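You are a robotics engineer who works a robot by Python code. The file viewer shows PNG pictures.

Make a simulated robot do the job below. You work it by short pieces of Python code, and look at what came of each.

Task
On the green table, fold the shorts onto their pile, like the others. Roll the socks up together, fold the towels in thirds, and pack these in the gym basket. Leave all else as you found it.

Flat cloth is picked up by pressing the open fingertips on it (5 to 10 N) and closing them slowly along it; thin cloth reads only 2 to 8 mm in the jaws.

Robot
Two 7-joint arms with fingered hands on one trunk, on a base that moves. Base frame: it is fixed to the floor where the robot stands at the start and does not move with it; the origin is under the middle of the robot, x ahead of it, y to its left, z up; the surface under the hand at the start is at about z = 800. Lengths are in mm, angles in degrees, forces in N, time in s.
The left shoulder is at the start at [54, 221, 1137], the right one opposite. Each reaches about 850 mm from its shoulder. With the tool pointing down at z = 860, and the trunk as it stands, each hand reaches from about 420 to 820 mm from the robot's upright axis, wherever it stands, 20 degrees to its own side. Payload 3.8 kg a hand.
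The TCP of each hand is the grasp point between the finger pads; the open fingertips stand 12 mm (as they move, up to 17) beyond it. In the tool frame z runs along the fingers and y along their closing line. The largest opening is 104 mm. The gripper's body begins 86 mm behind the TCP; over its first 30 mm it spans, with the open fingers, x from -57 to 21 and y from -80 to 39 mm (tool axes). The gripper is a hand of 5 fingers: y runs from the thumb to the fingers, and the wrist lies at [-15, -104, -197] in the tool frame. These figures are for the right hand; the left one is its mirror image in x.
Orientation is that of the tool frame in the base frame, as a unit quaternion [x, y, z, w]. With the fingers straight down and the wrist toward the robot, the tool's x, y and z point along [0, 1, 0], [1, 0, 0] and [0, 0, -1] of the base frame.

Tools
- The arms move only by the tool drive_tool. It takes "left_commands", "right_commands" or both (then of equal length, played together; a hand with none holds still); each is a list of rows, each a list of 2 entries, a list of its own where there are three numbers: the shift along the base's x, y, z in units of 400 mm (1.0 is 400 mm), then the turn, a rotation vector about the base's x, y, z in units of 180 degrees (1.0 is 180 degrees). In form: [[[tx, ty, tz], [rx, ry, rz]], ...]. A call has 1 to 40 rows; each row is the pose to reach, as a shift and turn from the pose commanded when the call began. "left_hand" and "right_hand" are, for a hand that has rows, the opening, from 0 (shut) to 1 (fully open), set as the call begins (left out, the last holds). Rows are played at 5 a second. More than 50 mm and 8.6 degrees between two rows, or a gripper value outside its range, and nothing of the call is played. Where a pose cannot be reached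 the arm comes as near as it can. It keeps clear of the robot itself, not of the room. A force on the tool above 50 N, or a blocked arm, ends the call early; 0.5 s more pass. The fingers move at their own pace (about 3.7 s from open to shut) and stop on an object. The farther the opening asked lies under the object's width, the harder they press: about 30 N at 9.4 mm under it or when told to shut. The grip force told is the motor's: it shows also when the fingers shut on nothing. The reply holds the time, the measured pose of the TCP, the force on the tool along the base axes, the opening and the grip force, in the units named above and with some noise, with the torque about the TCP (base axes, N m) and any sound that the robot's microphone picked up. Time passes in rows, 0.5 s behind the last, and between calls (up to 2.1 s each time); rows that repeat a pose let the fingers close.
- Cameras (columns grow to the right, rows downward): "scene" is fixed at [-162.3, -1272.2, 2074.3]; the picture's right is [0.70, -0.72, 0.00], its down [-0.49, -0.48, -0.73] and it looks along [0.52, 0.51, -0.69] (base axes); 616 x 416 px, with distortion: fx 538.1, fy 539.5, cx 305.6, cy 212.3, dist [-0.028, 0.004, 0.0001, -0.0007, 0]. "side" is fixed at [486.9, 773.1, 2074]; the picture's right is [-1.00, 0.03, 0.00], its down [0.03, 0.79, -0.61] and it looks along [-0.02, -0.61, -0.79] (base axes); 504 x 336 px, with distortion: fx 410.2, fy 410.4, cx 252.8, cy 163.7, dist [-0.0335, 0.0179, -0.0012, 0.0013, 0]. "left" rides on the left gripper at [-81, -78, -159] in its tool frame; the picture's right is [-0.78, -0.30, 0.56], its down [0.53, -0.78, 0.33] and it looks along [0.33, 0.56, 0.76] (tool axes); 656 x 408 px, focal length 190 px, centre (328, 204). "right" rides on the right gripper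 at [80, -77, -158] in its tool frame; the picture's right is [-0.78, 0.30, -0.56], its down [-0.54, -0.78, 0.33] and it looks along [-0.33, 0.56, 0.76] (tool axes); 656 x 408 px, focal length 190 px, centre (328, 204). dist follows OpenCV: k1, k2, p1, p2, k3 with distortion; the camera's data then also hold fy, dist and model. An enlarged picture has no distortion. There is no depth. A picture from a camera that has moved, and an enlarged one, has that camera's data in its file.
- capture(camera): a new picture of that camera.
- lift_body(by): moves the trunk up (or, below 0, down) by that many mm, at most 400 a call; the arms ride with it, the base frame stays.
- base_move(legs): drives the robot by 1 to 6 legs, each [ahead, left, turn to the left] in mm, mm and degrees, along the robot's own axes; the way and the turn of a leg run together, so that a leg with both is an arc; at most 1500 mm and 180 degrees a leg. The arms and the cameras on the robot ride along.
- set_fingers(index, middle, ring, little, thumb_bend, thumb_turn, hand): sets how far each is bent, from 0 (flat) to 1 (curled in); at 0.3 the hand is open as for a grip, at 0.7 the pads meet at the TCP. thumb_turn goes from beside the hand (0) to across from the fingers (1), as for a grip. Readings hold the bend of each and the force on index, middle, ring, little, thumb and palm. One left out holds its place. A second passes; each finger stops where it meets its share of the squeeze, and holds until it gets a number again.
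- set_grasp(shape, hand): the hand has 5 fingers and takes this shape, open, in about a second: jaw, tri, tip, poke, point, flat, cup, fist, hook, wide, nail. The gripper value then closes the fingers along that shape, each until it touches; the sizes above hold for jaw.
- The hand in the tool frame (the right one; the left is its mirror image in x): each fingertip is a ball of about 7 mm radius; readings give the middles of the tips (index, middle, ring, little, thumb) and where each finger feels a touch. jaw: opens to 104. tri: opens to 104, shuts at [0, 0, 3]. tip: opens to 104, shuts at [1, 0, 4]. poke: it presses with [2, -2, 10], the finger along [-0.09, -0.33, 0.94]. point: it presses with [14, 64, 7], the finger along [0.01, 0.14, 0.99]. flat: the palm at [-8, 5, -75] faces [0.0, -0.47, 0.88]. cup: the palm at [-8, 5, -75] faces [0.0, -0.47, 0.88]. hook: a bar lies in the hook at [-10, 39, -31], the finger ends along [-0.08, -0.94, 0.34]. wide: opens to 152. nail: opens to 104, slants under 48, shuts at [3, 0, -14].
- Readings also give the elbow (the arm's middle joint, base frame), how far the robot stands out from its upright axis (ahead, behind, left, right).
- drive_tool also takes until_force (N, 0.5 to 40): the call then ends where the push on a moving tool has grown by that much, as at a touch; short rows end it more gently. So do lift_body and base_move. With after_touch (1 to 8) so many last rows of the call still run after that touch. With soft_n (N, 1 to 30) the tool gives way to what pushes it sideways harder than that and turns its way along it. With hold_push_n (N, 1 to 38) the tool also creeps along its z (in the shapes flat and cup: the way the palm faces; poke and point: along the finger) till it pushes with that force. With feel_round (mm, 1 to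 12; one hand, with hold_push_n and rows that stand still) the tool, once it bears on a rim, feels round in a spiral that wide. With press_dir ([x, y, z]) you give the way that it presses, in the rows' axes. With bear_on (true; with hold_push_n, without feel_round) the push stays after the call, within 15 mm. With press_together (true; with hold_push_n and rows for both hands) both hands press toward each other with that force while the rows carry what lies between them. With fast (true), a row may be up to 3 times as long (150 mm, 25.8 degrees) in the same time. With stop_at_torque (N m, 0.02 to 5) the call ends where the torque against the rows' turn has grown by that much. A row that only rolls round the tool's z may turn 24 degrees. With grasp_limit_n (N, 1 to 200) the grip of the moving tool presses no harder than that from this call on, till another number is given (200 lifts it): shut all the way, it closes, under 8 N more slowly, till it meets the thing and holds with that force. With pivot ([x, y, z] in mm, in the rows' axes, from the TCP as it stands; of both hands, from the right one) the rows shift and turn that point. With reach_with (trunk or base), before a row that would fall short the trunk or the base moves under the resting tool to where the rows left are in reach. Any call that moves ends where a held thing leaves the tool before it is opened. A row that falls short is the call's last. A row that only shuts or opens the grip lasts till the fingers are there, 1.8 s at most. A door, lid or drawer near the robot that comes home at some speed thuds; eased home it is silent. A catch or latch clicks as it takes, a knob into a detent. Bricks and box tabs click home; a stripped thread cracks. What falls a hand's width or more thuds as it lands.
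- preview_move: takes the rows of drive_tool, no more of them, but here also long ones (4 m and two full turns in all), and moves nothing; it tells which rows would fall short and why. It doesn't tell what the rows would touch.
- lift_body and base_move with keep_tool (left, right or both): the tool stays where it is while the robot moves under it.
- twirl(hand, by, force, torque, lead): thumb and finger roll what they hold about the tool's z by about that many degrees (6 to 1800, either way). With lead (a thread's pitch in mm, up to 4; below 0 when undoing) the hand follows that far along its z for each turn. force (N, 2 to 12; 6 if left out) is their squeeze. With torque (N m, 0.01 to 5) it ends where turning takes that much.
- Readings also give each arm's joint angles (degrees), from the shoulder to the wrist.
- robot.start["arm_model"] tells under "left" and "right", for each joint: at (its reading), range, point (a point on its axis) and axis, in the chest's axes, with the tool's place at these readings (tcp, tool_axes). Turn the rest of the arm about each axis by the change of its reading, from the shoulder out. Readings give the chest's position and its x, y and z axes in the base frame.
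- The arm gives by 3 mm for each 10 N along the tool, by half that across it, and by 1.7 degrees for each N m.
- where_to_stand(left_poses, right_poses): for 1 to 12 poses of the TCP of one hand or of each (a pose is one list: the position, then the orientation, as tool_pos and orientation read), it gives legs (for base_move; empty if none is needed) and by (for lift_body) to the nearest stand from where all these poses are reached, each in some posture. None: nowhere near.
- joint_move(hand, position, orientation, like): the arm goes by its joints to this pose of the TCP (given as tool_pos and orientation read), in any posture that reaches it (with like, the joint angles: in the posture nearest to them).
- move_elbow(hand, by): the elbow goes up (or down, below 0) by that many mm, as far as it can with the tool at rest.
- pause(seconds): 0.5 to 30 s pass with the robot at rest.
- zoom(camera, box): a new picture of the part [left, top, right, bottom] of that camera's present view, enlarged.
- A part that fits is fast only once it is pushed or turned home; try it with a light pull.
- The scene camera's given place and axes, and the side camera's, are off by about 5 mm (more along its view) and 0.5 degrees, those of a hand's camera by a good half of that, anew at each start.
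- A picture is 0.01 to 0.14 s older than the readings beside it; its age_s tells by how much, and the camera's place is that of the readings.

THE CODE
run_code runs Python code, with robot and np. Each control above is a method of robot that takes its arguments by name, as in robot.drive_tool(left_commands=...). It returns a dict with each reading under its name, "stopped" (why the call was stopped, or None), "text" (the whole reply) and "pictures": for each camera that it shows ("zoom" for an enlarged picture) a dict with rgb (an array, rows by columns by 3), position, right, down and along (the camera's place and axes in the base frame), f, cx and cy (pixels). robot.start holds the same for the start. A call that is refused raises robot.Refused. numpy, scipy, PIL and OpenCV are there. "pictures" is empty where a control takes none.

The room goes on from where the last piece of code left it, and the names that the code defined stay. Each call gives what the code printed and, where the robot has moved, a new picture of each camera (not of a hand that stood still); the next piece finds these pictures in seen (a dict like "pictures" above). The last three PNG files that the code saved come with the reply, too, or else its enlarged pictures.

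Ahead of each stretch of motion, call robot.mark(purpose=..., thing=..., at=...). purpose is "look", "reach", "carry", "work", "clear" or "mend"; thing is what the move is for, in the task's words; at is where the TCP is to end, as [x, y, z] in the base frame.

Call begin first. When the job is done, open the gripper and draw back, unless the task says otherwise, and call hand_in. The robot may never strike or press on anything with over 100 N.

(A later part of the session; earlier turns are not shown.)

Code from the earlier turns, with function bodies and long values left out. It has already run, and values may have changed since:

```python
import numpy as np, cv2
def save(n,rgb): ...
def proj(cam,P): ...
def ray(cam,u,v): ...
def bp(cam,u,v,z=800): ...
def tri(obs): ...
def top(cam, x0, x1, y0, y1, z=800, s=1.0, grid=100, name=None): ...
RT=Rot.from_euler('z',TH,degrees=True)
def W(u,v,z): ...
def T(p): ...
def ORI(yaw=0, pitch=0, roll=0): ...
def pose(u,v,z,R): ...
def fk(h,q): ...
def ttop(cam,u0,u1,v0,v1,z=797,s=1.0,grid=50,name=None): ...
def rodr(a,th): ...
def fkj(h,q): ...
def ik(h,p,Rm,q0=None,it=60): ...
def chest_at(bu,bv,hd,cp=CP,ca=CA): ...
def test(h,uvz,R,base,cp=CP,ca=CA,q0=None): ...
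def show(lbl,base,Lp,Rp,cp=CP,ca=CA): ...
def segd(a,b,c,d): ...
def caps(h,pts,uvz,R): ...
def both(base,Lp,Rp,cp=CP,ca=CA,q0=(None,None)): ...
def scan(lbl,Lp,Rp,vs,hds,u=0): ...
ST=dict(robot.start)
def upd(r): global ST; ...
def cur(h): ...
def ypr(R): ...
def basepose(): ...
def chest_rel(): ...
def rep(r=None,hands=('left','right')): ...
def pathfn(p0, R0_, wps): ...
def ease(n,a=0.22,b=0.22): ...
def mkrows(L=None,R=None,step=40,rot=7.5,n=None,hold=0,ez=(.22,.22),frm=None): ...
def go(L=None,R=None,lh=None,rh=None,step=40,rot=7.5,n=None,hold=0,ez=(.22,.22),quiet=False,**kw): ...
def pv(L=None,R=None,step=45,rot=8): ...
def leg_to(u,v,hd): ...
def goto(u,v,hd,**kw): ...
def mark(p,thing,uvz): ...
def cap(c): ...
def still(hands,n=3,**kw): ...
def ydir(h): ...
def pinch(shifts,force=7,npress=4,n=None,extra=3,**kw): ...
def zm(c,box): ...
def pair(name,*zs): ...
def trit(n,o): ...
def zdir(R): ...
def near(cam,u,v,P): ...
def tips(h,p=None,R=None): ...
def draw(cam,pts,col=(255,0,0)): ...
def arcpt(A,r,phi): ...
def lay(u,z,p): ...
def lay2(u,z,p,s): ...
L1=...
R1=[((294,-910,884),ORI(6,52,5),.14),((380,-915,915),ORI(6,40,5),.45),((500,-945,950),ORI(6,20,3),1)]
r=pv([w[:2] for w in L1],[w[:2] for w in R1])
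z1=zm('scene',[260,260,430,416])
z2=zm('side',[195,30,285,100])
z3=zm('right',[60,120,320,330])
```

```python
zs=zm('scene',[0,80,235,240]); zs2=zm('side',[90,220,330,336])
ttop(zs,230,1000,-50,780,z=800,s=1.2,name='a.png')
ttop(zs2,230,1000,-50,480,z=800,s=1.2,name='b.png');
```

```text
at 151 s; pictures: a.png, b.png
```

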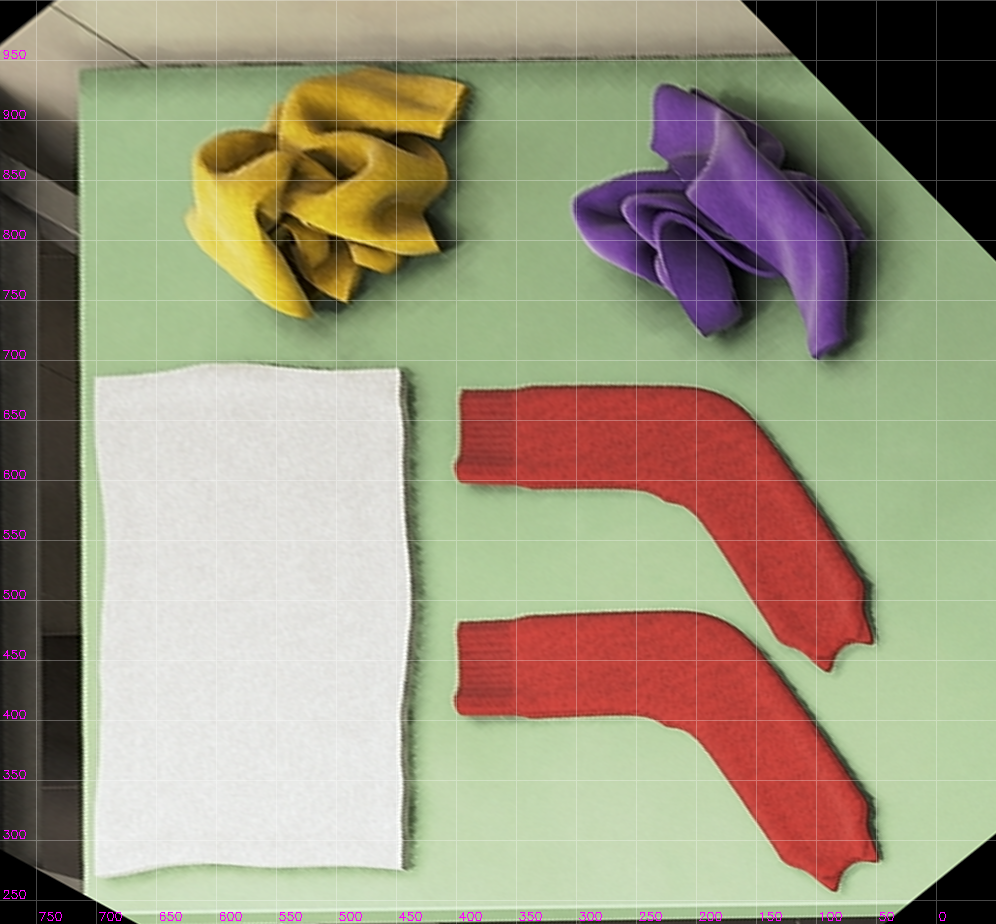

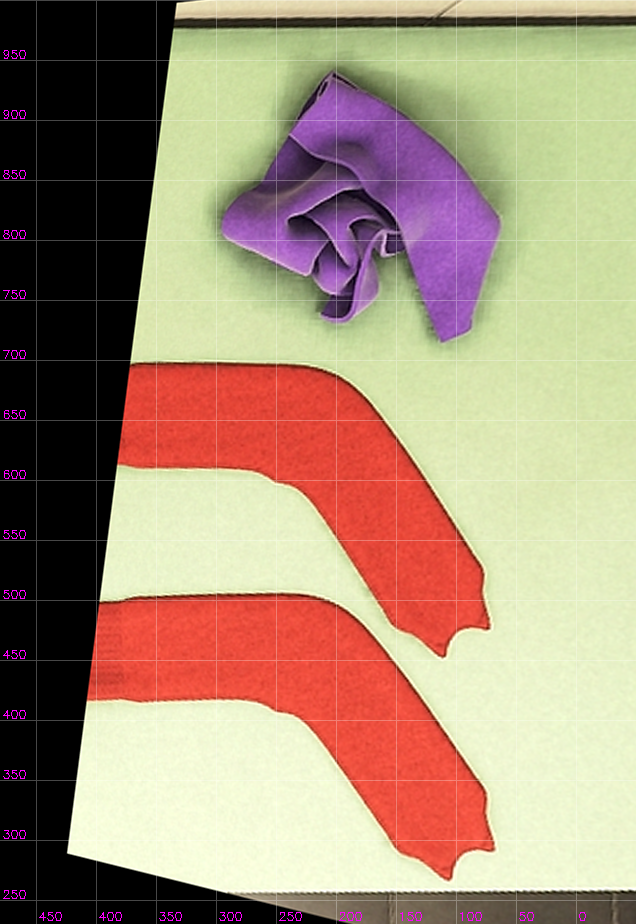

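```python
for b in ((-60,200,0),(-60,230,-10),(-40,200,-8)):
    print(b,both(b,((650,365,812),ORI(-10)),((530,140,812),ORI(35))),both(b,((560,365,910),ORI(-10)),((440,140,910),ORI(35))),both(b,((458,365,815),ORI(-10)),((340,140,815),ORI(35))))
```

```text
(-60, 200, 0) (43, 55, 123) (40, 28, 123) (29, 12, 122)
(-60, 230, -10) (50, 45, 123) (38, 36, 123) (22, 19, 122)
(-40, 200, -8) (50, 47, 123) (37, 31, 123) (18, 15, 122)
at 151 s; pictures: none, as the robot has not moved
```

```python
mark('reach','socks',(650,365,860))
goto(-65,225,-8)
OL=ORI(-5); OR_=ORI(35)
L1=[((652,368,862),OL)]; R1=[((530,142,862),OR_)]
r=pv(L1,R1)
if 'every row' in r['text']:
    go(L1,R1,lh=0.55,rh=0.6,n=8)
    cl=cap('left');cr=cap('right')
    pair('a.png',ttop(cl,240,760,30,500,z=801,s=1.5),ttop(cr,240,760,30,500,z=801,s=1.5))
```

```text
left [553.2 323.  947.4] ypr [-15.9  10.    0.3] F [-0.1 -0.1  0.1] gap 63.6 gf 0.1 ff [0.1, 0.0, 0.0, 0.0, 0.1, 0.1] q [ 58  43 -43 107  38 -75  36] elb [ 224.  609. 1007.]
right [520.   -1.9 950.2] ypr [-5.5 20.1  2.9] F [-0.2 -0.1 -0.6] gap 26.4 gf 0.0 ff [0.0, 0.0, 0.0, 0.1, 0.0, 0.0] q [ 51  41 -39 111  23 -70  46] elb [ 103. -187.  981.]
t 156.8 base [-71.1 240.3  -7.8] chest [  16.9   -1.4 1143.2] snd []
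preview 7 rows: every row is in reach
left fingertips at the last pose, as now bent (base frame): [[652.0, 423.0, 858.0], [652.0, 440.0, 858.0], [653.0, 457.0, 862.0], [655.0, 471.0, 874.0], [575.0, 428.0, 859.0]]
right fingertips at the last pose, as now bent (base frame): [[527.0, 210.0, 858.0], [538.0, 197.0, 858.0], [549.0, 184.0, 861.0], [561.0, 174.0, 875.0], [498.0, 177.0, 859.0]]
left [651.7 368.7 862.3] ypr [-5.3 -0.1 -0.1] F [-0.3  0.6 -0.2] gap 56.8 gf 0.0 ff [0.1, 0.0, 0.1, 0.0, 0.1, 0.0] q [ 66  30 -46  69  37 -69  28] elb [ 262.  546. 1011.]
right [529.7 142.9 862.8] ypr [35.2 -0.2 -0.1] F [ 0.4 -0.3 -0.4] gap 63.6 gf 0.0 ff [0.0, 0.0, 0.0, 0.0, 0.0, 0.0] q [ 64  21 -52  82  52 -68   2] elb [ 182. -103.  992.]
t 158.9 base [-71.2 240.2  -7.8] chest [  16.7   -0.7 1143.5] snd []
at 159 s; pictures: scene, right, left, side, a.png
```

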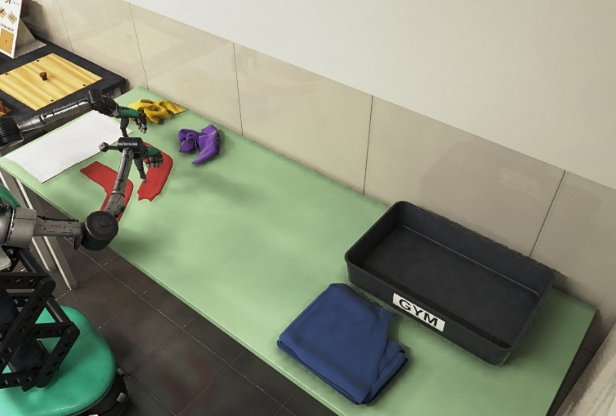

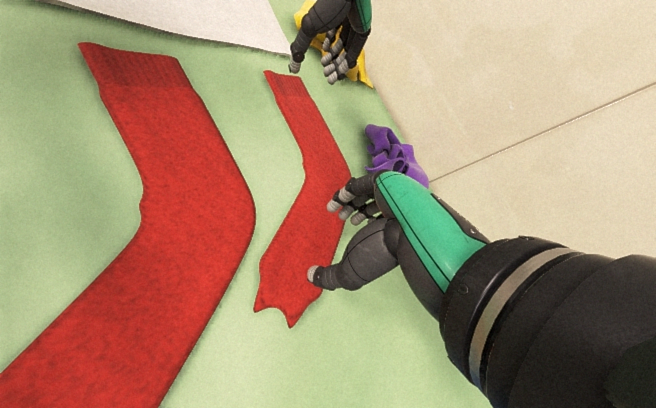

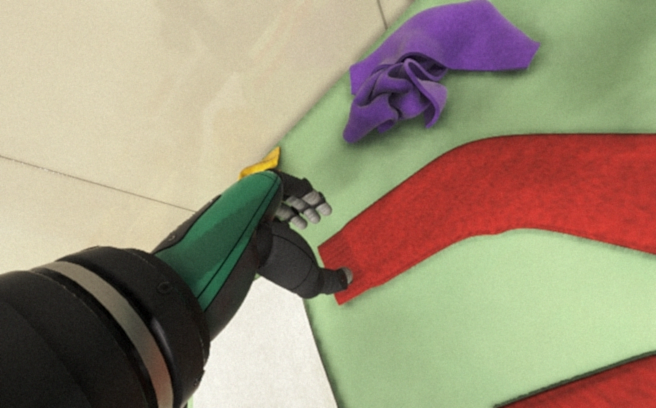

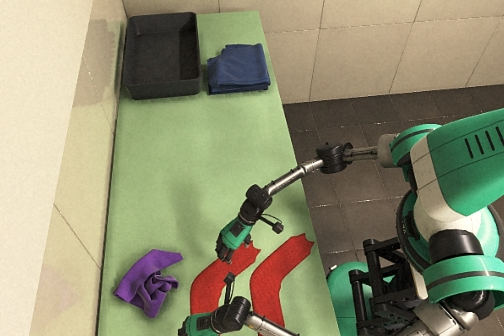

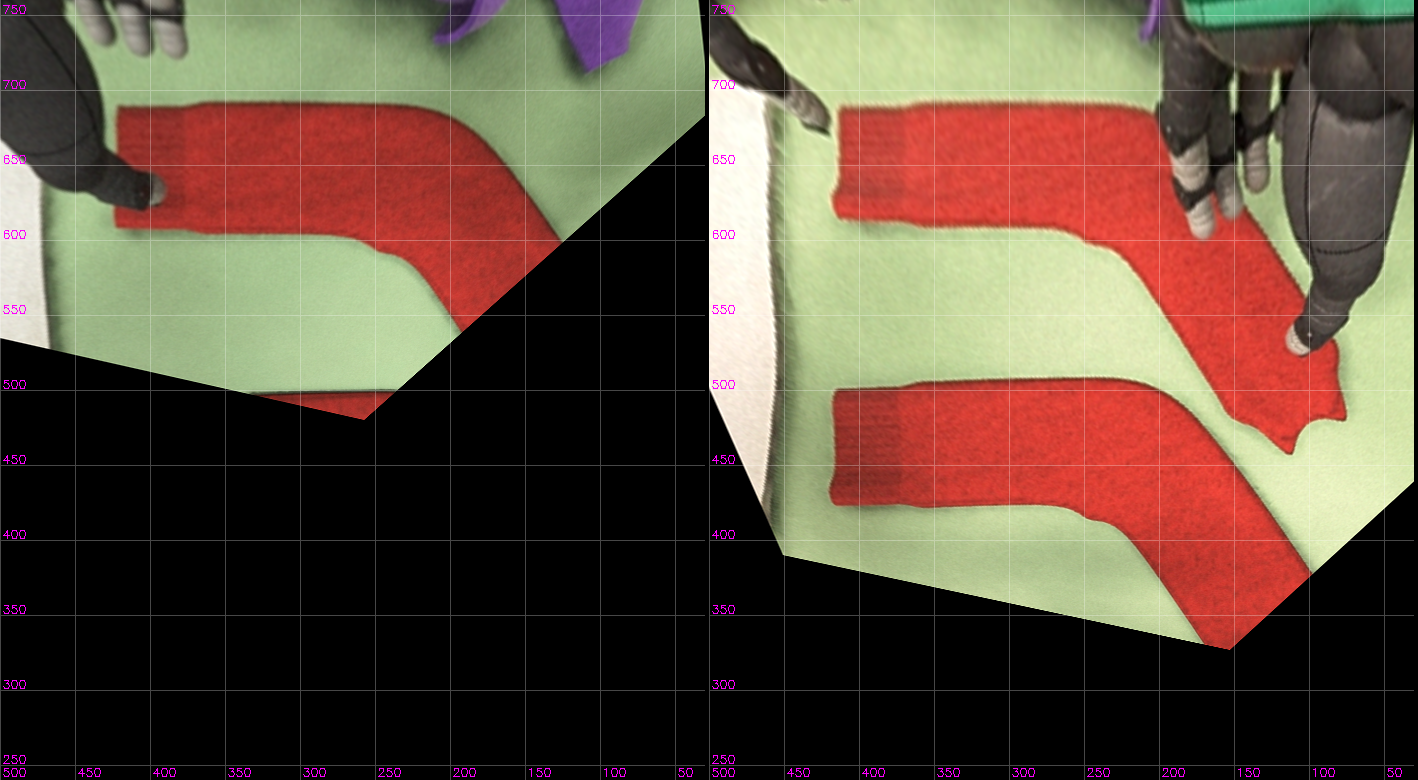

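```python
OL=ORI(0,1,0); OR_=ORI(35,1,0)
mark('reach','socks',(648,352,812))
go([((648,352,818),OL)],[((537,142,818),OR_)],step=18,quiet=True)
r=still(['left','right'],5,hold_push_n=6); rep(r)
r=pinch({'left':[0,0,0],'right':18*ydir('right')},force=6,npress=0,n=10,extra=2)
print(ST['left_fingertips'],ST['right_fingertips'])
pair('a.png',zm('left',[260,150,460,320]),zm('right',[220,160,420,340]))
```

```text
left [647.8 351.4 813.3] ypr [ 0.3  1.  -0. ] F [0.3 0.7 6.4] gap 56.4 gf 0.1 ff [0.1, 0.1, 0.0, 0.1, 0.1, 0.1] q [ 62  26 -47  67  28 -65  38] elb [255. 530. 991.]
right [537.2 141.7 811.8] ypr [34.7  0.9  0. ] F [ 0.4 -0.6  5.6] gap 63.2 gf 0.1 ff [0.1, 0.0, 0.0, 0.0, 0.0, 0.1] q [ 60  20 -53  77  50 -61  -1] elb [174. -95. 975.]
t 161.7 base [-71.1 240.2  -7.8] chest [  15.4   -0.9 1143.4] snd []
left [647.8 350.8 813.6] ypr [ 0.3  1.3 -0.1] F [-0.7  0.5  5.4] gap 0.0 gf 29.6 ff [0.1, 0.1, 0.0, 0.0, 0.0, 0.0] q [ 62  26 -47  68  28 -65  38] elb [255. 529. 990.]
right [552.  152.2 811.6] ypr [34.8  1.2  0.1] F [-0.  -0.1  4.9] gap 0.0 gf 30.3 ff [0.1, 0.1, 0.0, 0.1, 0.0, 0.0] q [ 62  17 -53  72  50 -60  -2] elb [185. -80. 980.]
t 164.6 base [-71.1 240.2  -7.8] chest [  15.4   -0.9 1143.3] snd []
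[[-6.1, 1.8, 4.2], [11.4, 0.6, 4.3], [28.0, -1.1, 0.6], [41.9, 1.6, -12.5], [-0.4, -12.8, 3.7]] [[6.6, 2.4, 3.7], [-11.0, 2.0, 2.9], [-28.4, 0.0, 1.3], [-42.5, 1.3, -12.0], [-0.1, -11.6, 2.6]]
at 165 s; pictures: scene, right, left, side, a.png
```

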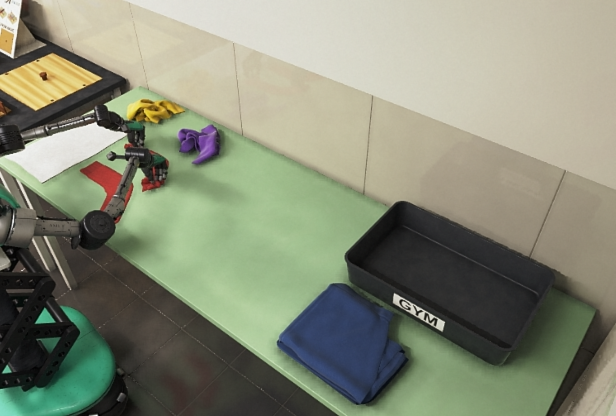

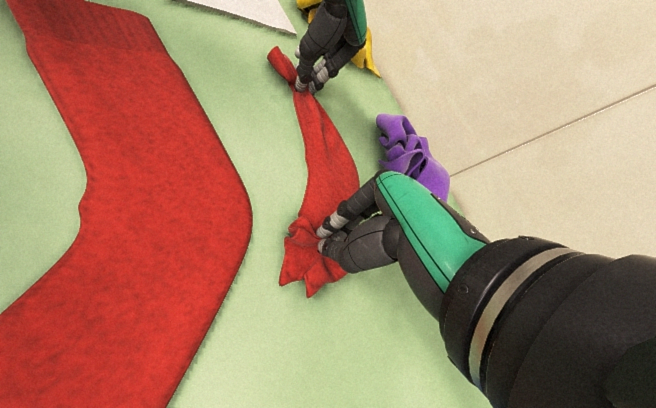

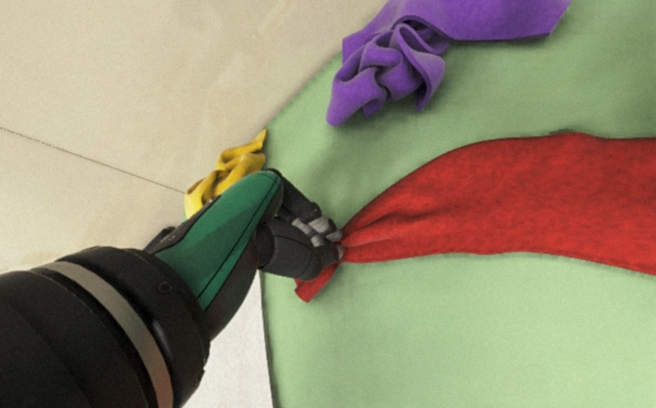

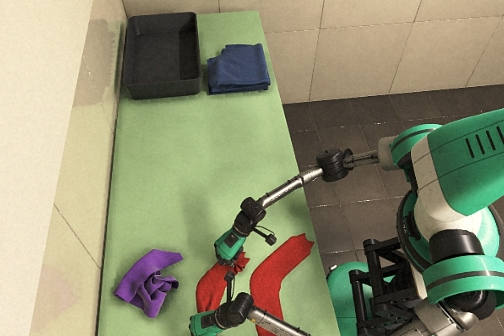

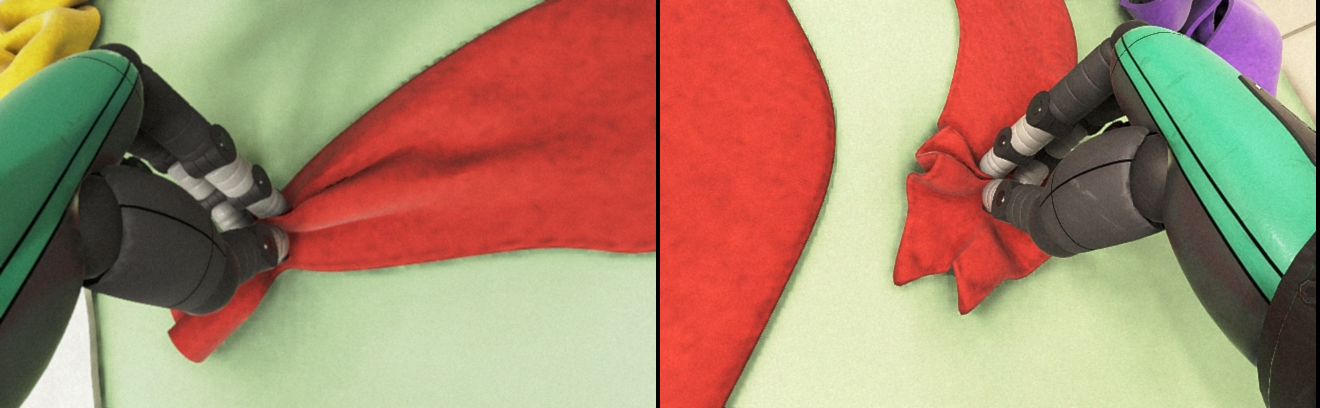

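```python
pl,_=cur('left'); pr,_=cur('right')
mark('carry','socks',pl+[-187,0,6])
ds=[(-25,0,55),(-90,0,75),(-150,0,48),(-187,0,9)]
L1=[(pl+d,OL) for d in ds]; R1=[(pr+d,OR_) for d in ds]
r=pv(L1,R1)
if 'every row' in r['text']:
    go(L1,R1,step=22)
    z1=zm('scene',[40,120,200,240]); z2=zm('side',[190,220,340,336])
    pair('a.png',ttop(z1,240,600,30,480,z=803,s=1.3),ttop(z2,240,600,30,480,z=803,s=1.3))
    pair('b.png',ttop(cap('left'),240,600,30,480,z=803,s=1.3),ttop(cap('right'),240,600,30,480,z=803,s=1.3))
```

```text
preview 7 rows: every row is in reach
left fingertips at the last pose, as now bent (base frame): [[429.0, 388.0, 815.0], [425.0, 406.0, 815.0], [422.0, 422.0, 819.0], [424.0, 436.0, 831.0], [413.0, 393.0, 816.0]]
right fingertips at the last pose, as now bent (base frame): [[347.0, 192.0, 813.0], [359.0, 176.0, 814.0], [368.0, 164.0, 816.0], [378.0, 153.0, 829.0], [342.0, 179.0, 813.0]]
left [461.2 351.6 818.5] ypr [ 0.   0.6 -0. ] F [-0.1  0.3  0.1] gap 0.0 gf 29.8 ff [0.0, 0.0, 0.1, 0.0, 0.0, 0.0] q [ 40  47 -45 118  24 -81  58] elb [166. 633. 966.]
right [365.3 151.8 817.1] ypr [35.2  1.1  0. ] F [0.9 0.1 0.9] gap 0.0 gf 29.9 ff [0.0, 0.0, 0.0, 0.0, 0.0, 0.0] q [ 43  40 -54 121  39 -68  21] elb [  81. -173.  950.]
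t 168.5 base [-71.1 240.2  -7.8] chest [  16.4   -0.6 1144. ] snd []
at 169 s; pictures: scene, right, left, side, a.png, b.png
```

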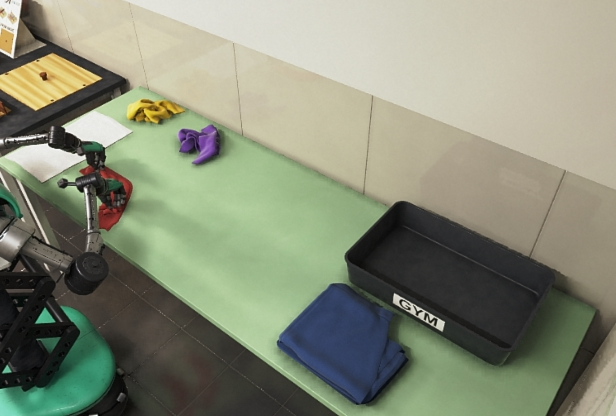

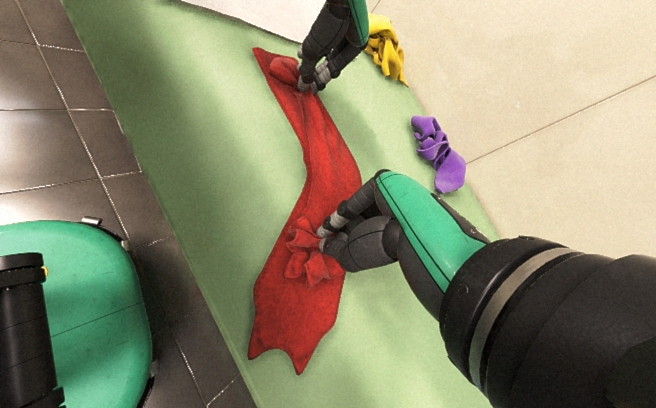

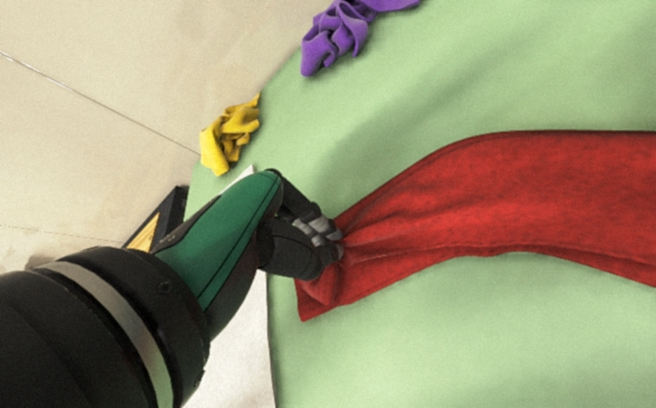

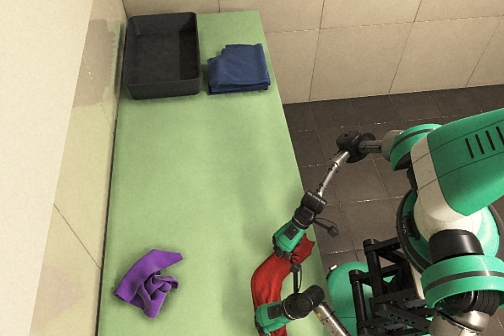

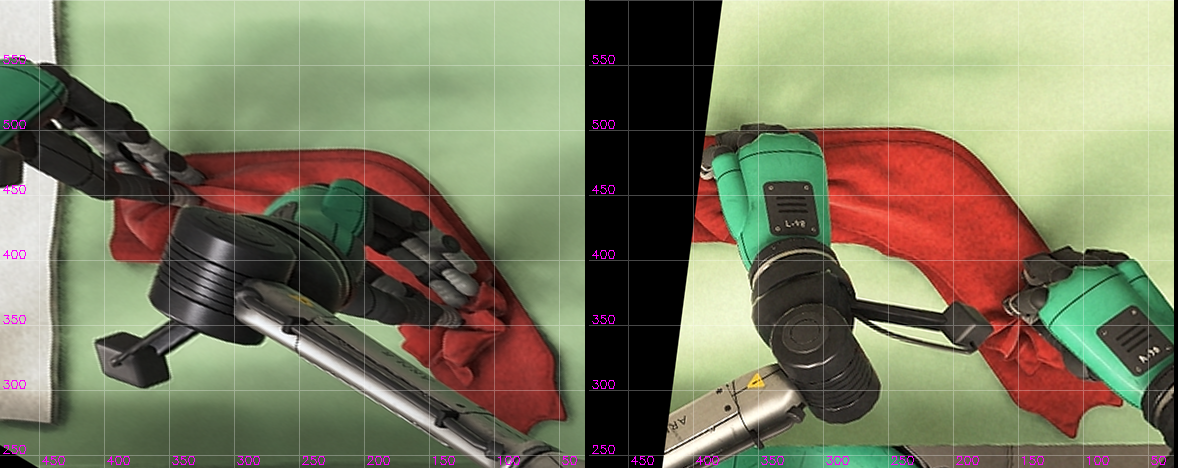

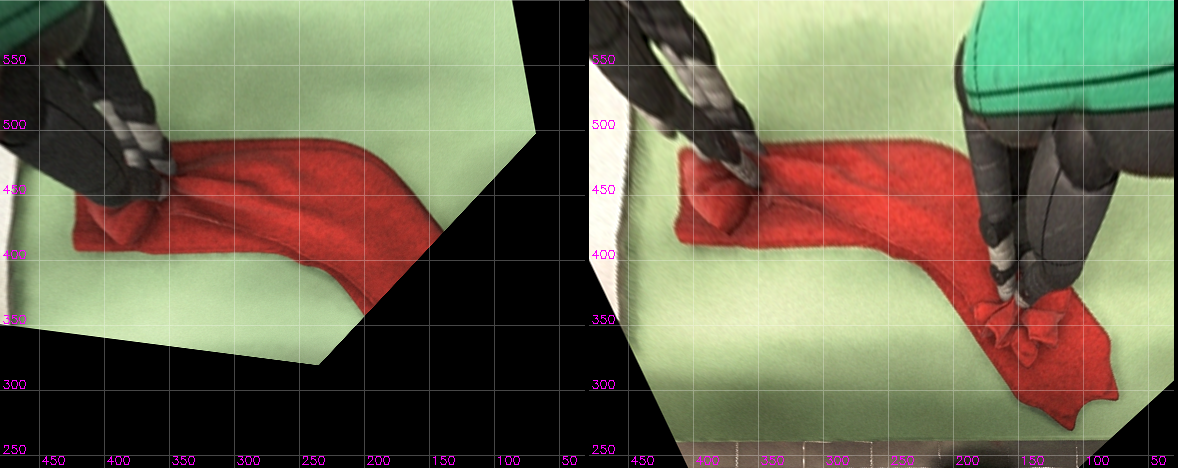

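```python
mark('work','socks',(345,138,815))
r=still(['left','right'],4,hold_push_n=2.5); rep(r)
n=12
sl=RT.apply([-8,0,0])/400; sr=RT.apply(-32*ydir('right'))/400
r=upd(robot.drive_tool(left_commands=[[list(map(float,sl*min(1,(i+1)/10))),[0,0,0]] for i in range(n)],right_commands=[[list(map(float,sr*min(1,(i+1)/n))),[0,0,0]] for i in range(n)],left_hand=0.55,right_hand=0.65,hold_push_n=2.5)); rep(r)
z1=zm('scene',[60,140,170,240])
pair('a.png',zm('left',[250,150,480,340]),zm('right',[220,170,420,390]))
pair('b.png',ttop(cap('left'),240,600,30,480,z=803,s=1.3),ttop(cap('right'),240,600,30,480,z=803,s=1.3))
```

```text
left [461.3 351.7 815.9] ypr [-0.1  0.6 -0. ] F [-0.4  0.4  1.9] gap 0.0 gf 30.1 ff [0.1, 0.0, 0.0, 0.1, 0.0, 0.0] q [ 39  47 -45 118  23 -81  58] elb [166. 633. 965.]
right [365.4 152.3 815.8] ypr [35.2  1.1  0. ] F [ 0.6 -0.1  1.8] gap 0.0 gf 30.5 ff [0.1, 0.0, 0.0, 0.0, 0.0, 0.1] q [ 43  40 -54 120  39 -68  21] elb [  81. -173.  950.]
t 169.8 base [-71.1 240.2  -7.8] chest [  16.1   -0.6 1144. ] snd []
left [453.1 351.8 813.9] ypr [-0.1  0.6 -0. ] F [-0.6  0.9  2.8] gap 56.8 gf 0.1 ff [0.0, 0.0, 0.1, 0.0, 0.1, 0.0] q [ 38  48 -45 119  23 -81  59] elb [162. 636. 965.]
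right [339.5 133.9 813.9] ypr [35.2  1.1  0. ] F [1.5 0.6 2.3] gap 48.0 gf 0.7 ff [0.1, 0.0, 0.1, 0.1, 0.0, 0.0] q [ 39  46 -53 126  39 -66  22] elb [  56. -194.  957.]
t 172.7 base [-71.1 240.2  -7.8] chest [  16.    -0.6 1144. ] snd []
at 173 s; pictures: scene, right, left, side, a.png, b.png
```

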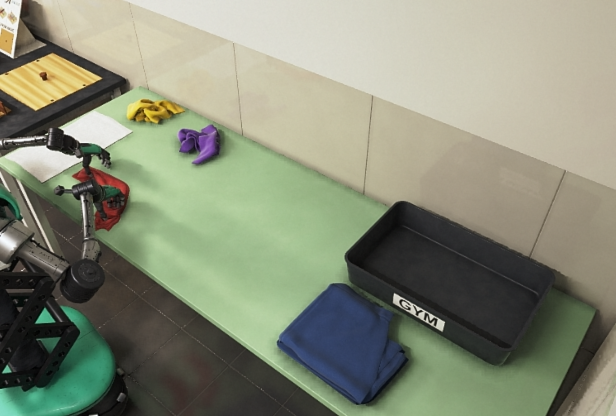

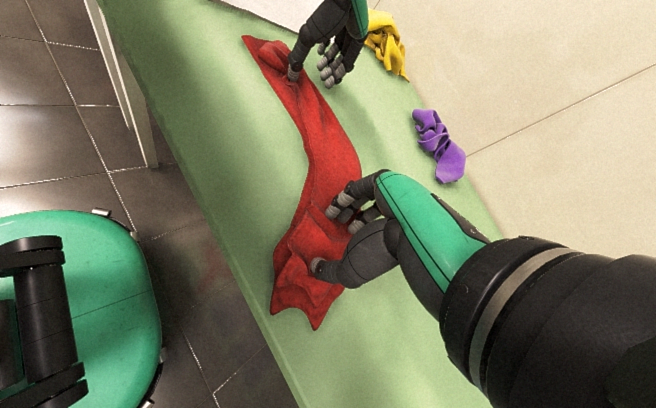

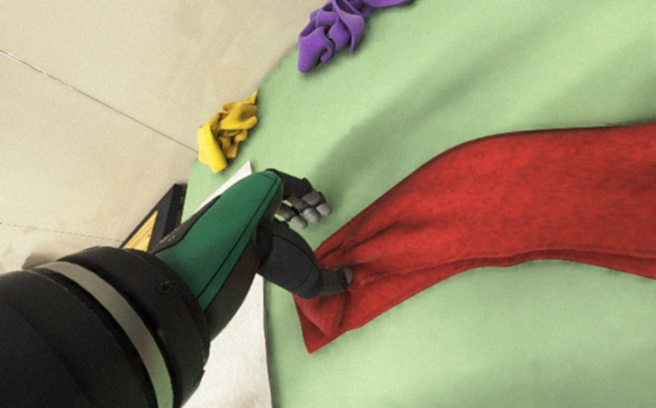

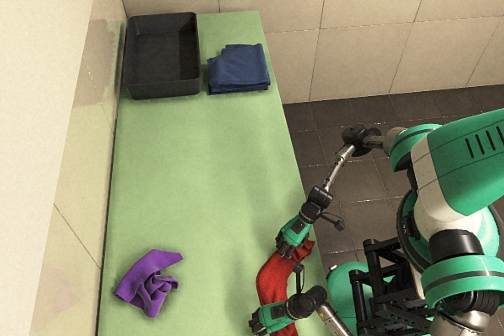

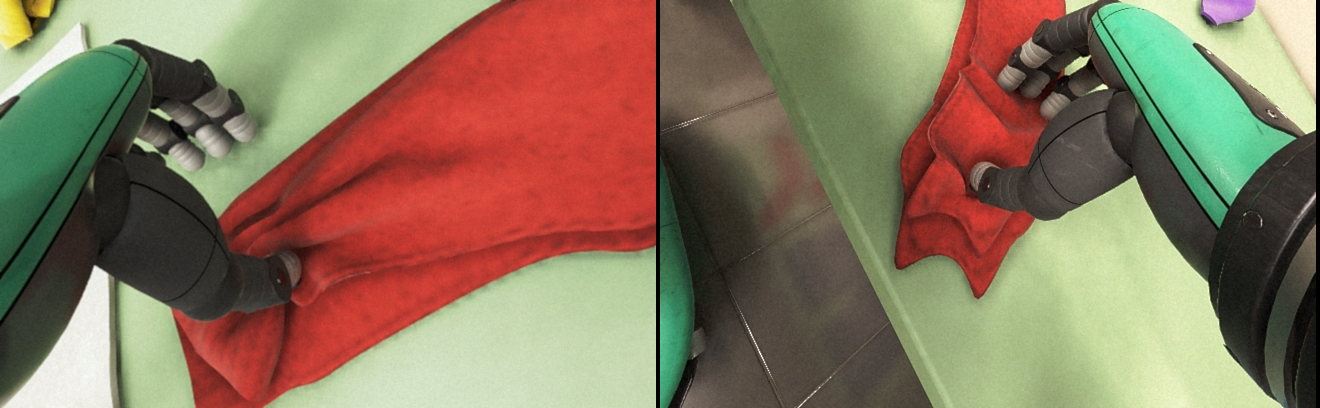

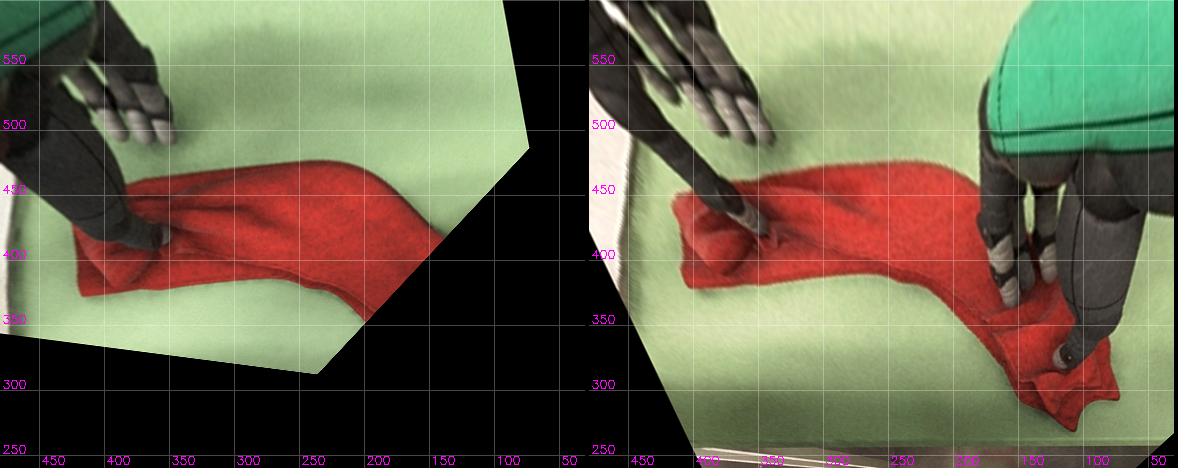

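```python
pair('a.png',zm('right',[225,20,335,100]),zm('scene',[62,150,122,195]))
pair('b.png',zm('left',[280,260,400,365]),zm('right',[255,215,375,340]))
```

```text
at 173 s; pictures: a.png, b.png
```

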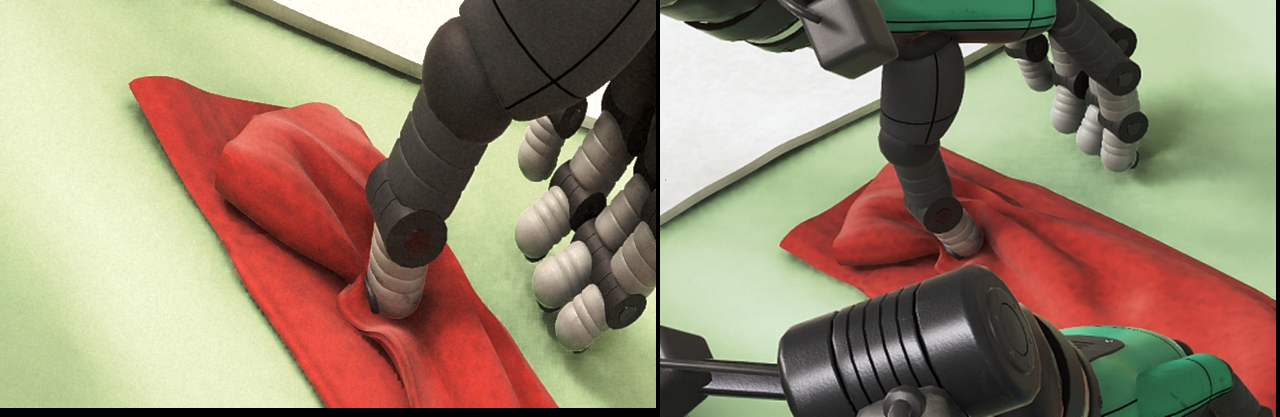

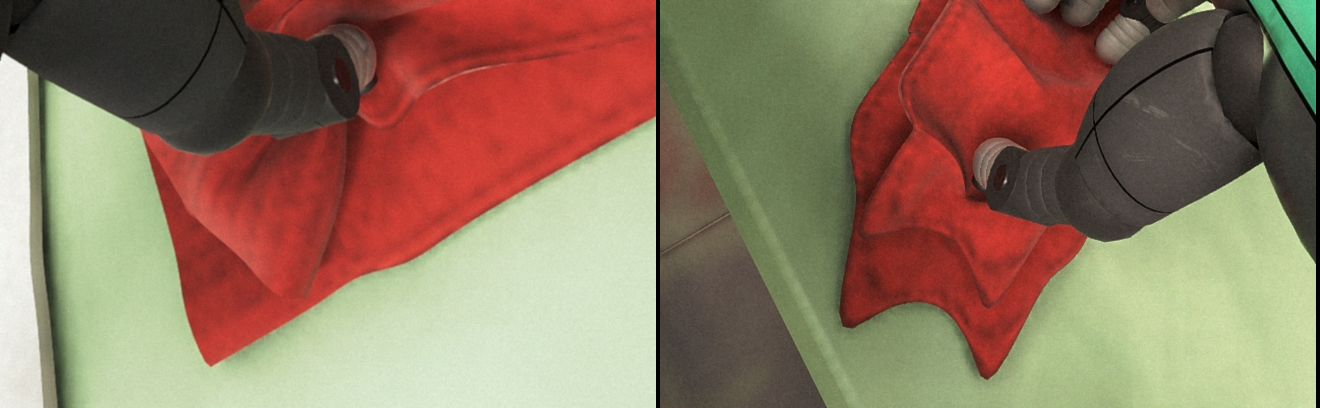

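```python
def one(h,b,p,R):
    q,err,mg,pts=test(h,p,R,b)
    return (round(mg),round(min(pts[3][2],pts[5][2]))) if err<3 else None
for b in ((-71,240,-8),(-80,150,15),(-100,100,25),(-120,60,35),(-120,160,35),(-150,0,45)):
    print(b)
    for p,yaw in (((415,390,820),96),((425,260,825),80),((380,170,828),38),((310,110,830),35)):
        print('   ',p,yaw,[one('right',b,p,ORI(yaw,pt)) for pt in (-60,-45,-25,0,28,50)])
```

```text
(-71, 240, -8)
    (415, 390, 820) 96 [None, None, None, (16, 1017), (22, 945), (16, 867)]
    (425, 260, 825) 80 [None, (8, 1038), (26, 1048), (40, 1002), (45, 932), (52, 872)]
    (380, 170, 828) 38 [(15, 1017), (26, 1041), (37, 1051), (28, 992), (20, 953), (26, 875)]
    (310, 110, 830) 35 [(20, 1019), (28, 1043), (27, 1053), (11, 1011), (7, 955), (15, 877)]
(-80, 150, 15)
    (415, 390, 820) 96 [None, None, (15, 1043), (33, 1011), (39, 941), (47, 867)]
    (425, 260, 825) 80 [(8, 1014), (25, 1038), (37, 1048), (47, 1000), (43, 950), (50, 872)]
    (380, 170, 828) 38 [(18, 1017), (27, 1041), (35, 1051), (17, 1009), (10, 953), (17, 875)]
    (310, 110, 830) 35 [(21, 1019), (27, 1043), (16, 1053), None, None, (7, 877)]
(-100, 100, 25)
    (415, 390, 820) 96 [None, None, (17, 1043), (37, 1013), (44, 945), (52, 867)]
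    (425, 260, 825) 80 [None, (25, 1038), (37, 1048), (48, 1005), (42, 950), (49, 872)]
    (380, 170, 828) 38 [(18, 1017), (27, 1041), (34, 1051), (18, 1019), (10, 953), (17, 875)]
    (310, 110, 830) 35 [(21, 1019), (27, 1043), (16, 1053), None, None, (7, 877)]
(-120, 60, 35)
    (415, 390, 820) 96 [None, None, (23, 1043), (44, 1013), (50, 945), (59, 867)]
    (425, 260, 825) 80 [None, (24, 1038), (37, 1048), (48, 1013), (42, 950), (48, 872)]
    (380, 170, 828) 38 [(18, 1017), (26, 1041), (34, 1051), (18, 1025), (10, 953), (17, 875)]
    (310, 110, 830) 35 [(21, 1019), (26, 1043), (16, 1053), None, None, (7, 877)]
(-120, 160, 35)
    (415, 390, 820) 96 [None, (25, 1033), (37, 1043), (54, 1006), (55, 945), (63, 867)]
    (425, 260, 825) 80 [(17, 1014), (26, 1038), (38, 1048), (36, 1022), (35, 950), (43, 872)]
    (380, 170, 828) 38 [(19, 1017), (26, 1041), (25, 1051), (9, 1025), (4, 953), (13, 875)]
    (310, 110, 830) 35 [(19, 1019), (23, 1043), (7, 1053), None, None, (6, 877)]
(-150, 0, 45)
    (415, 390, 820) 96 [None, None, None, (46, 1017), (51, 945), (56, 867)]
    (425, 260, 825) 80 [None, (24, 1038), (37, 1048), (54, 1020), (46, 950), (52, 872)]
    (380, 170, 828) 38 [(17, 1017), (26, 1041), (34, 1051), (22, 1025), (14, 953), (20, 875)]
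    (310, 110, 830) 35 [(20, 1019), (26, 1043), (21, 1053), (4, 1027), None, (9, 877)]
at 173 s; pictures: none, as the robot has not moved
```

```python
mark('clear','socks',(460,400,930))
go([((455,356,845),OL,.3),((470,420,950),ORI(-10,5,0),1)],[((343,136,845),OR_,.3),((440,90,900),ORI(45),1)],rh=0.55,step=30,quiet=True)
mark('reach','socks',(408,372,860))
goto(-120,170,35)
ORr=ORI(96,0,0)
R1=[((408,372,855),ORr)]
r=pv(None,R1+[((408,372,814),ORr),((411,345,828),ORI(96,50))])
if 'every row' in r['text']:
    go(None,R1,step=35)
    pair('a.png',ttop(cap('right'),300,540,150,500,z=804,s=2,grid=25),ttop(zm('scene',[40,130,170,240]),240,540,30,500,z=804,s=1.6))
```

```text
left [148.8 672.4 949.4] ypr [33.7  5.2  0.1] F [-0.7 -0.  -0.2] gap 57.6 gf 0.1 ff [0.1, 0.1, 0.1, 0.0, 0.1, 0.0] q [ 42  64 -28 125  48 -78  42] elb [-272.  647. 1035.]
right [353.8 412.  898.8] ypr [88.6 -0.2 -0.2] F [ 0.5  0.1 -0.2] gap 56.4 gf 0.0 ff [0.0, 0.0, 0.0, 0.0, 0.1, 0.0] q [ 57  39 -46 106  64 -74  -4] elb [310.  -0. 994.]
t 177.8 base [-116.   172.7   36.1] chest [  11.2   -1.2 1143.9] snd []
preview 12 rows: every row is in reach
right fingertips at the last pose, as now bent (base frame): [[366.0, 407.0, 853.0], [383.0, 409.0, 852.0], [399.0, 410.0, 855.0], [416.0, 406.0, 864.0], [381.0, 361.0, 797.0]]
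right [408.1 371.8 854.5] ypr [95.6  0.   0.1] F [ 0.8  0.2 -0.5] gap 56.4 gf 0.1 ff [0.0, 0.0, 0.0, 0.0, 0.1, 0.0] q [ 53  44 -43  96  75 -70 -26] elb [305. -28. 992.]
t 178.9 base [-116.   172.7   36.1] chest [  11.5   -1.  1143.9] snd []
at 179 s; pictures: scene, right, left, side, a.png
```

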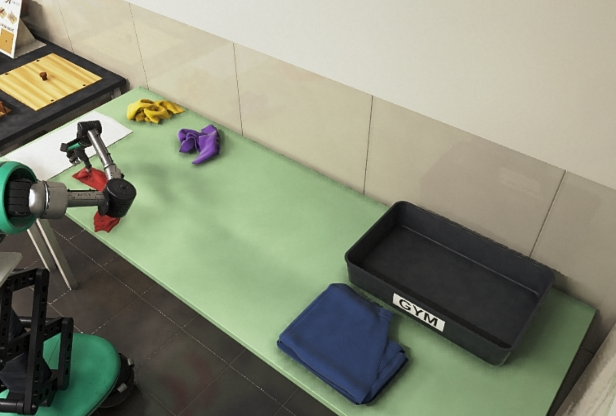

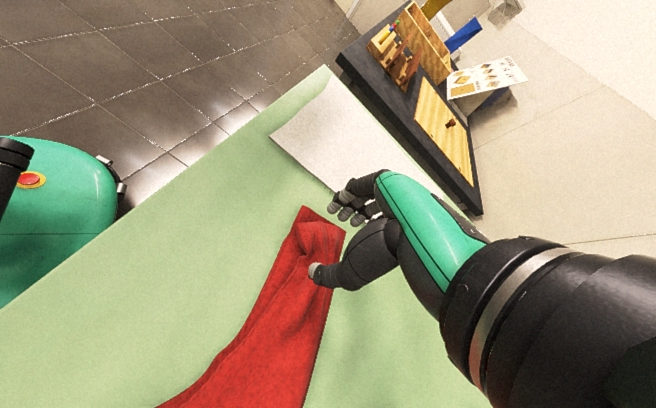

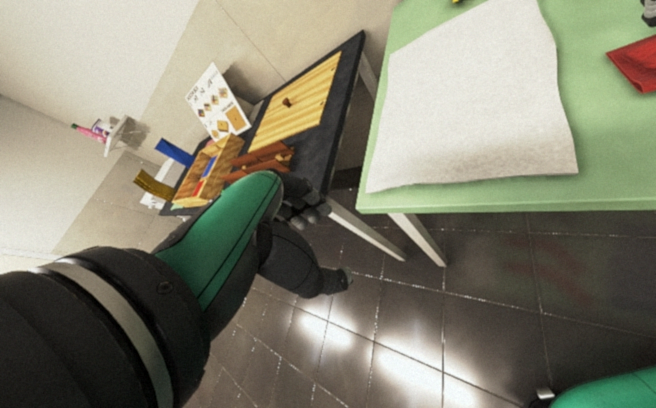

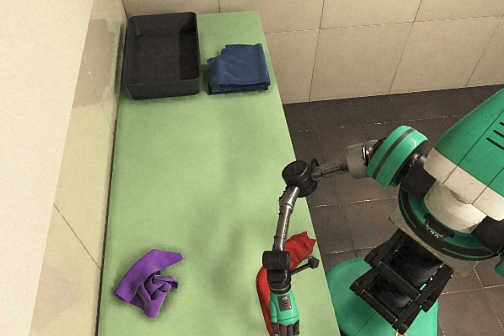

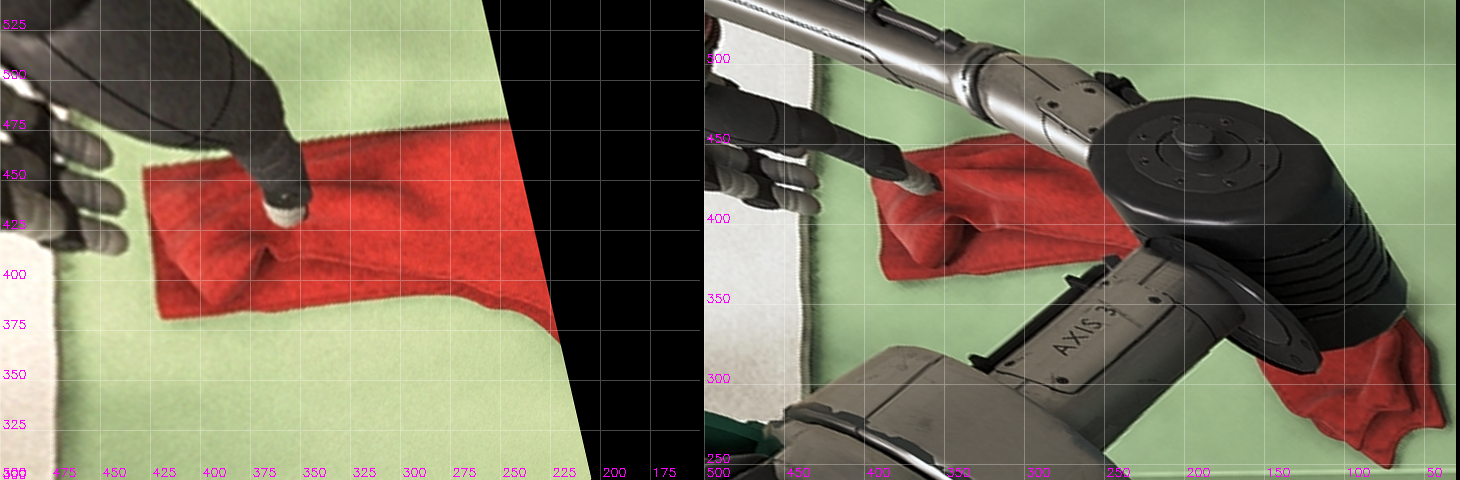

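```python
mark('work','socks',(415,379,813))
go(None,[((415,379,820),ORI(96,0.5,0))],step=15,quiet=True)
r=still(['right'],6,hold_push_n=6); rep(r,['right']); print(ST['right_moment'])
r=pinch({'right':[0,0,0]},force=6,npress=0,n=10,extra=1,grasp_limit_n=10)
print(ST['right_fingertips'])
pair('a.png',zm('right',[240,170,400,310]),zm('scene',[55,145,135,205]))
```

```text
right [415.2 379.6 813.3] ypr [96.2  0.7 -0.2] F [ 0.2 -0.4  5.7] gap 56.8 gf 0.0 ff [0.0, 0.0, 0.0, 0.1, 0.1, 0.1] q [ 50  41 -44  91  74 -65 -31] elb [298. -19. 978.]
t 181.9 base [-116.   172.7   36.1] chest [  10.8   -1.  1143.9] snd []
[-0.07, 0.02, 0.08]
right [415.1 379.8 814.2] ypr [96.2  0.7 -0.2] F [ 0.8 -0.5  5.6] gap 0.0 gf 10.5 ff [0.0, 0.0, 0.0, 0.1, 0.1, 0.0] q [ 51  41 -44  91  74 -65 -31] elb [298. -19. 978.]
t 186.9 base [-116.1  172.7   36.1] chest [  10.8   -1.  1143.9] snd []
[[6.7, 1.3, 4.4], [-11.1, 3.2, 3.9], [-28.4, 0.6, -0.3], [-43.2, 0.8, -12.6], [0.1, -17.4, 4.0]]
at 187 s; pictures: scene, right, side, a.png
```

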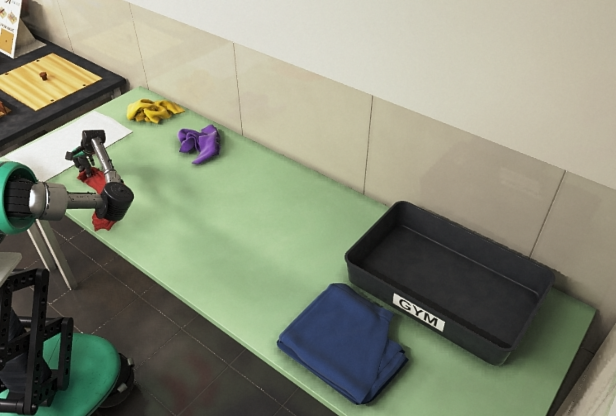

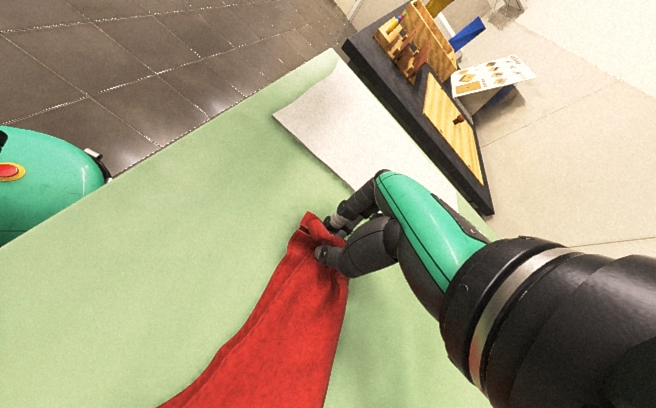

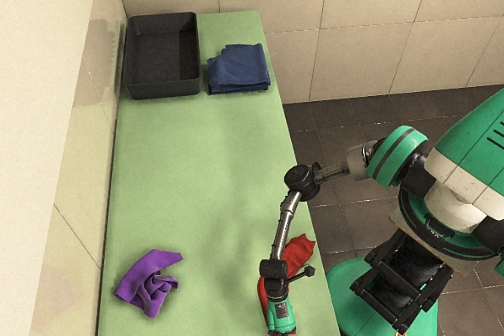

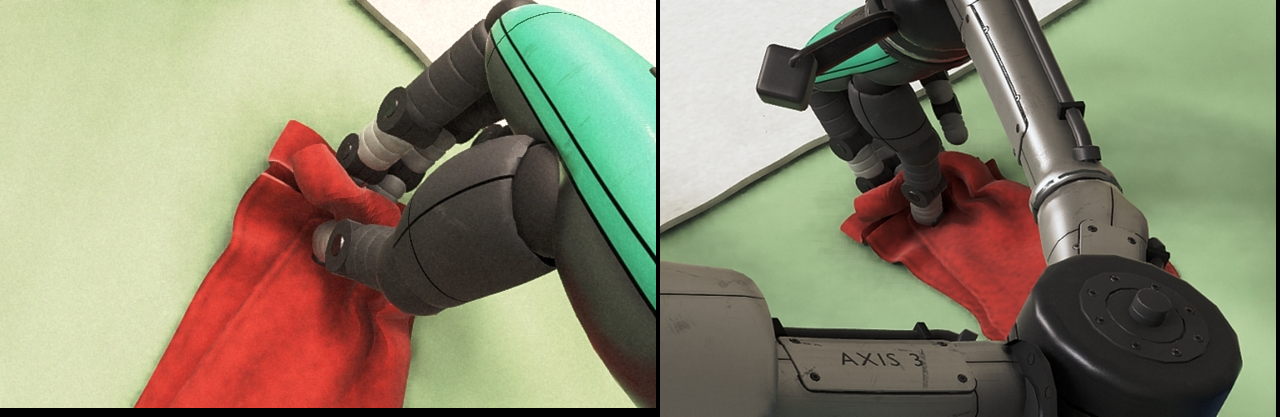

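```python
def sdir(yaw): return -np.array([np.cos(np.radians(yaw)),np.sin(np.radians(yaw)),0])
p0,_=cur('right'); S=sdir(96)
mark('work','socks',p0+S*22+[0,0,18])
R1=[(p0+S*4+[0,0,10],ORI(96,18),.35),(p0+S*22+[0,0,19],ORI(96,52),1)]
go(None,R1,rot=6)
pair('a.png',zm('right',[240,170,400,310]),zm('scene',[55,145,135,205]))
```

```text
right [417.2 357.3 829.7] ypr [96.  52.  -0.2] F [-0.  -0.1 -0.9] gap 0.0 gf 9.7 ff [0.0, 0.0, 0.1, 0.0, 0.1, 0.0] q [ 17  33  -9  86 123 -55 -90] elb [199. -64. 897.]
t 189.6 base [-116.   172.7   36.1] chest [  11.7   -1.  1144. ] snd []
at 190 s; pictures: scene, right, side, a.png
```

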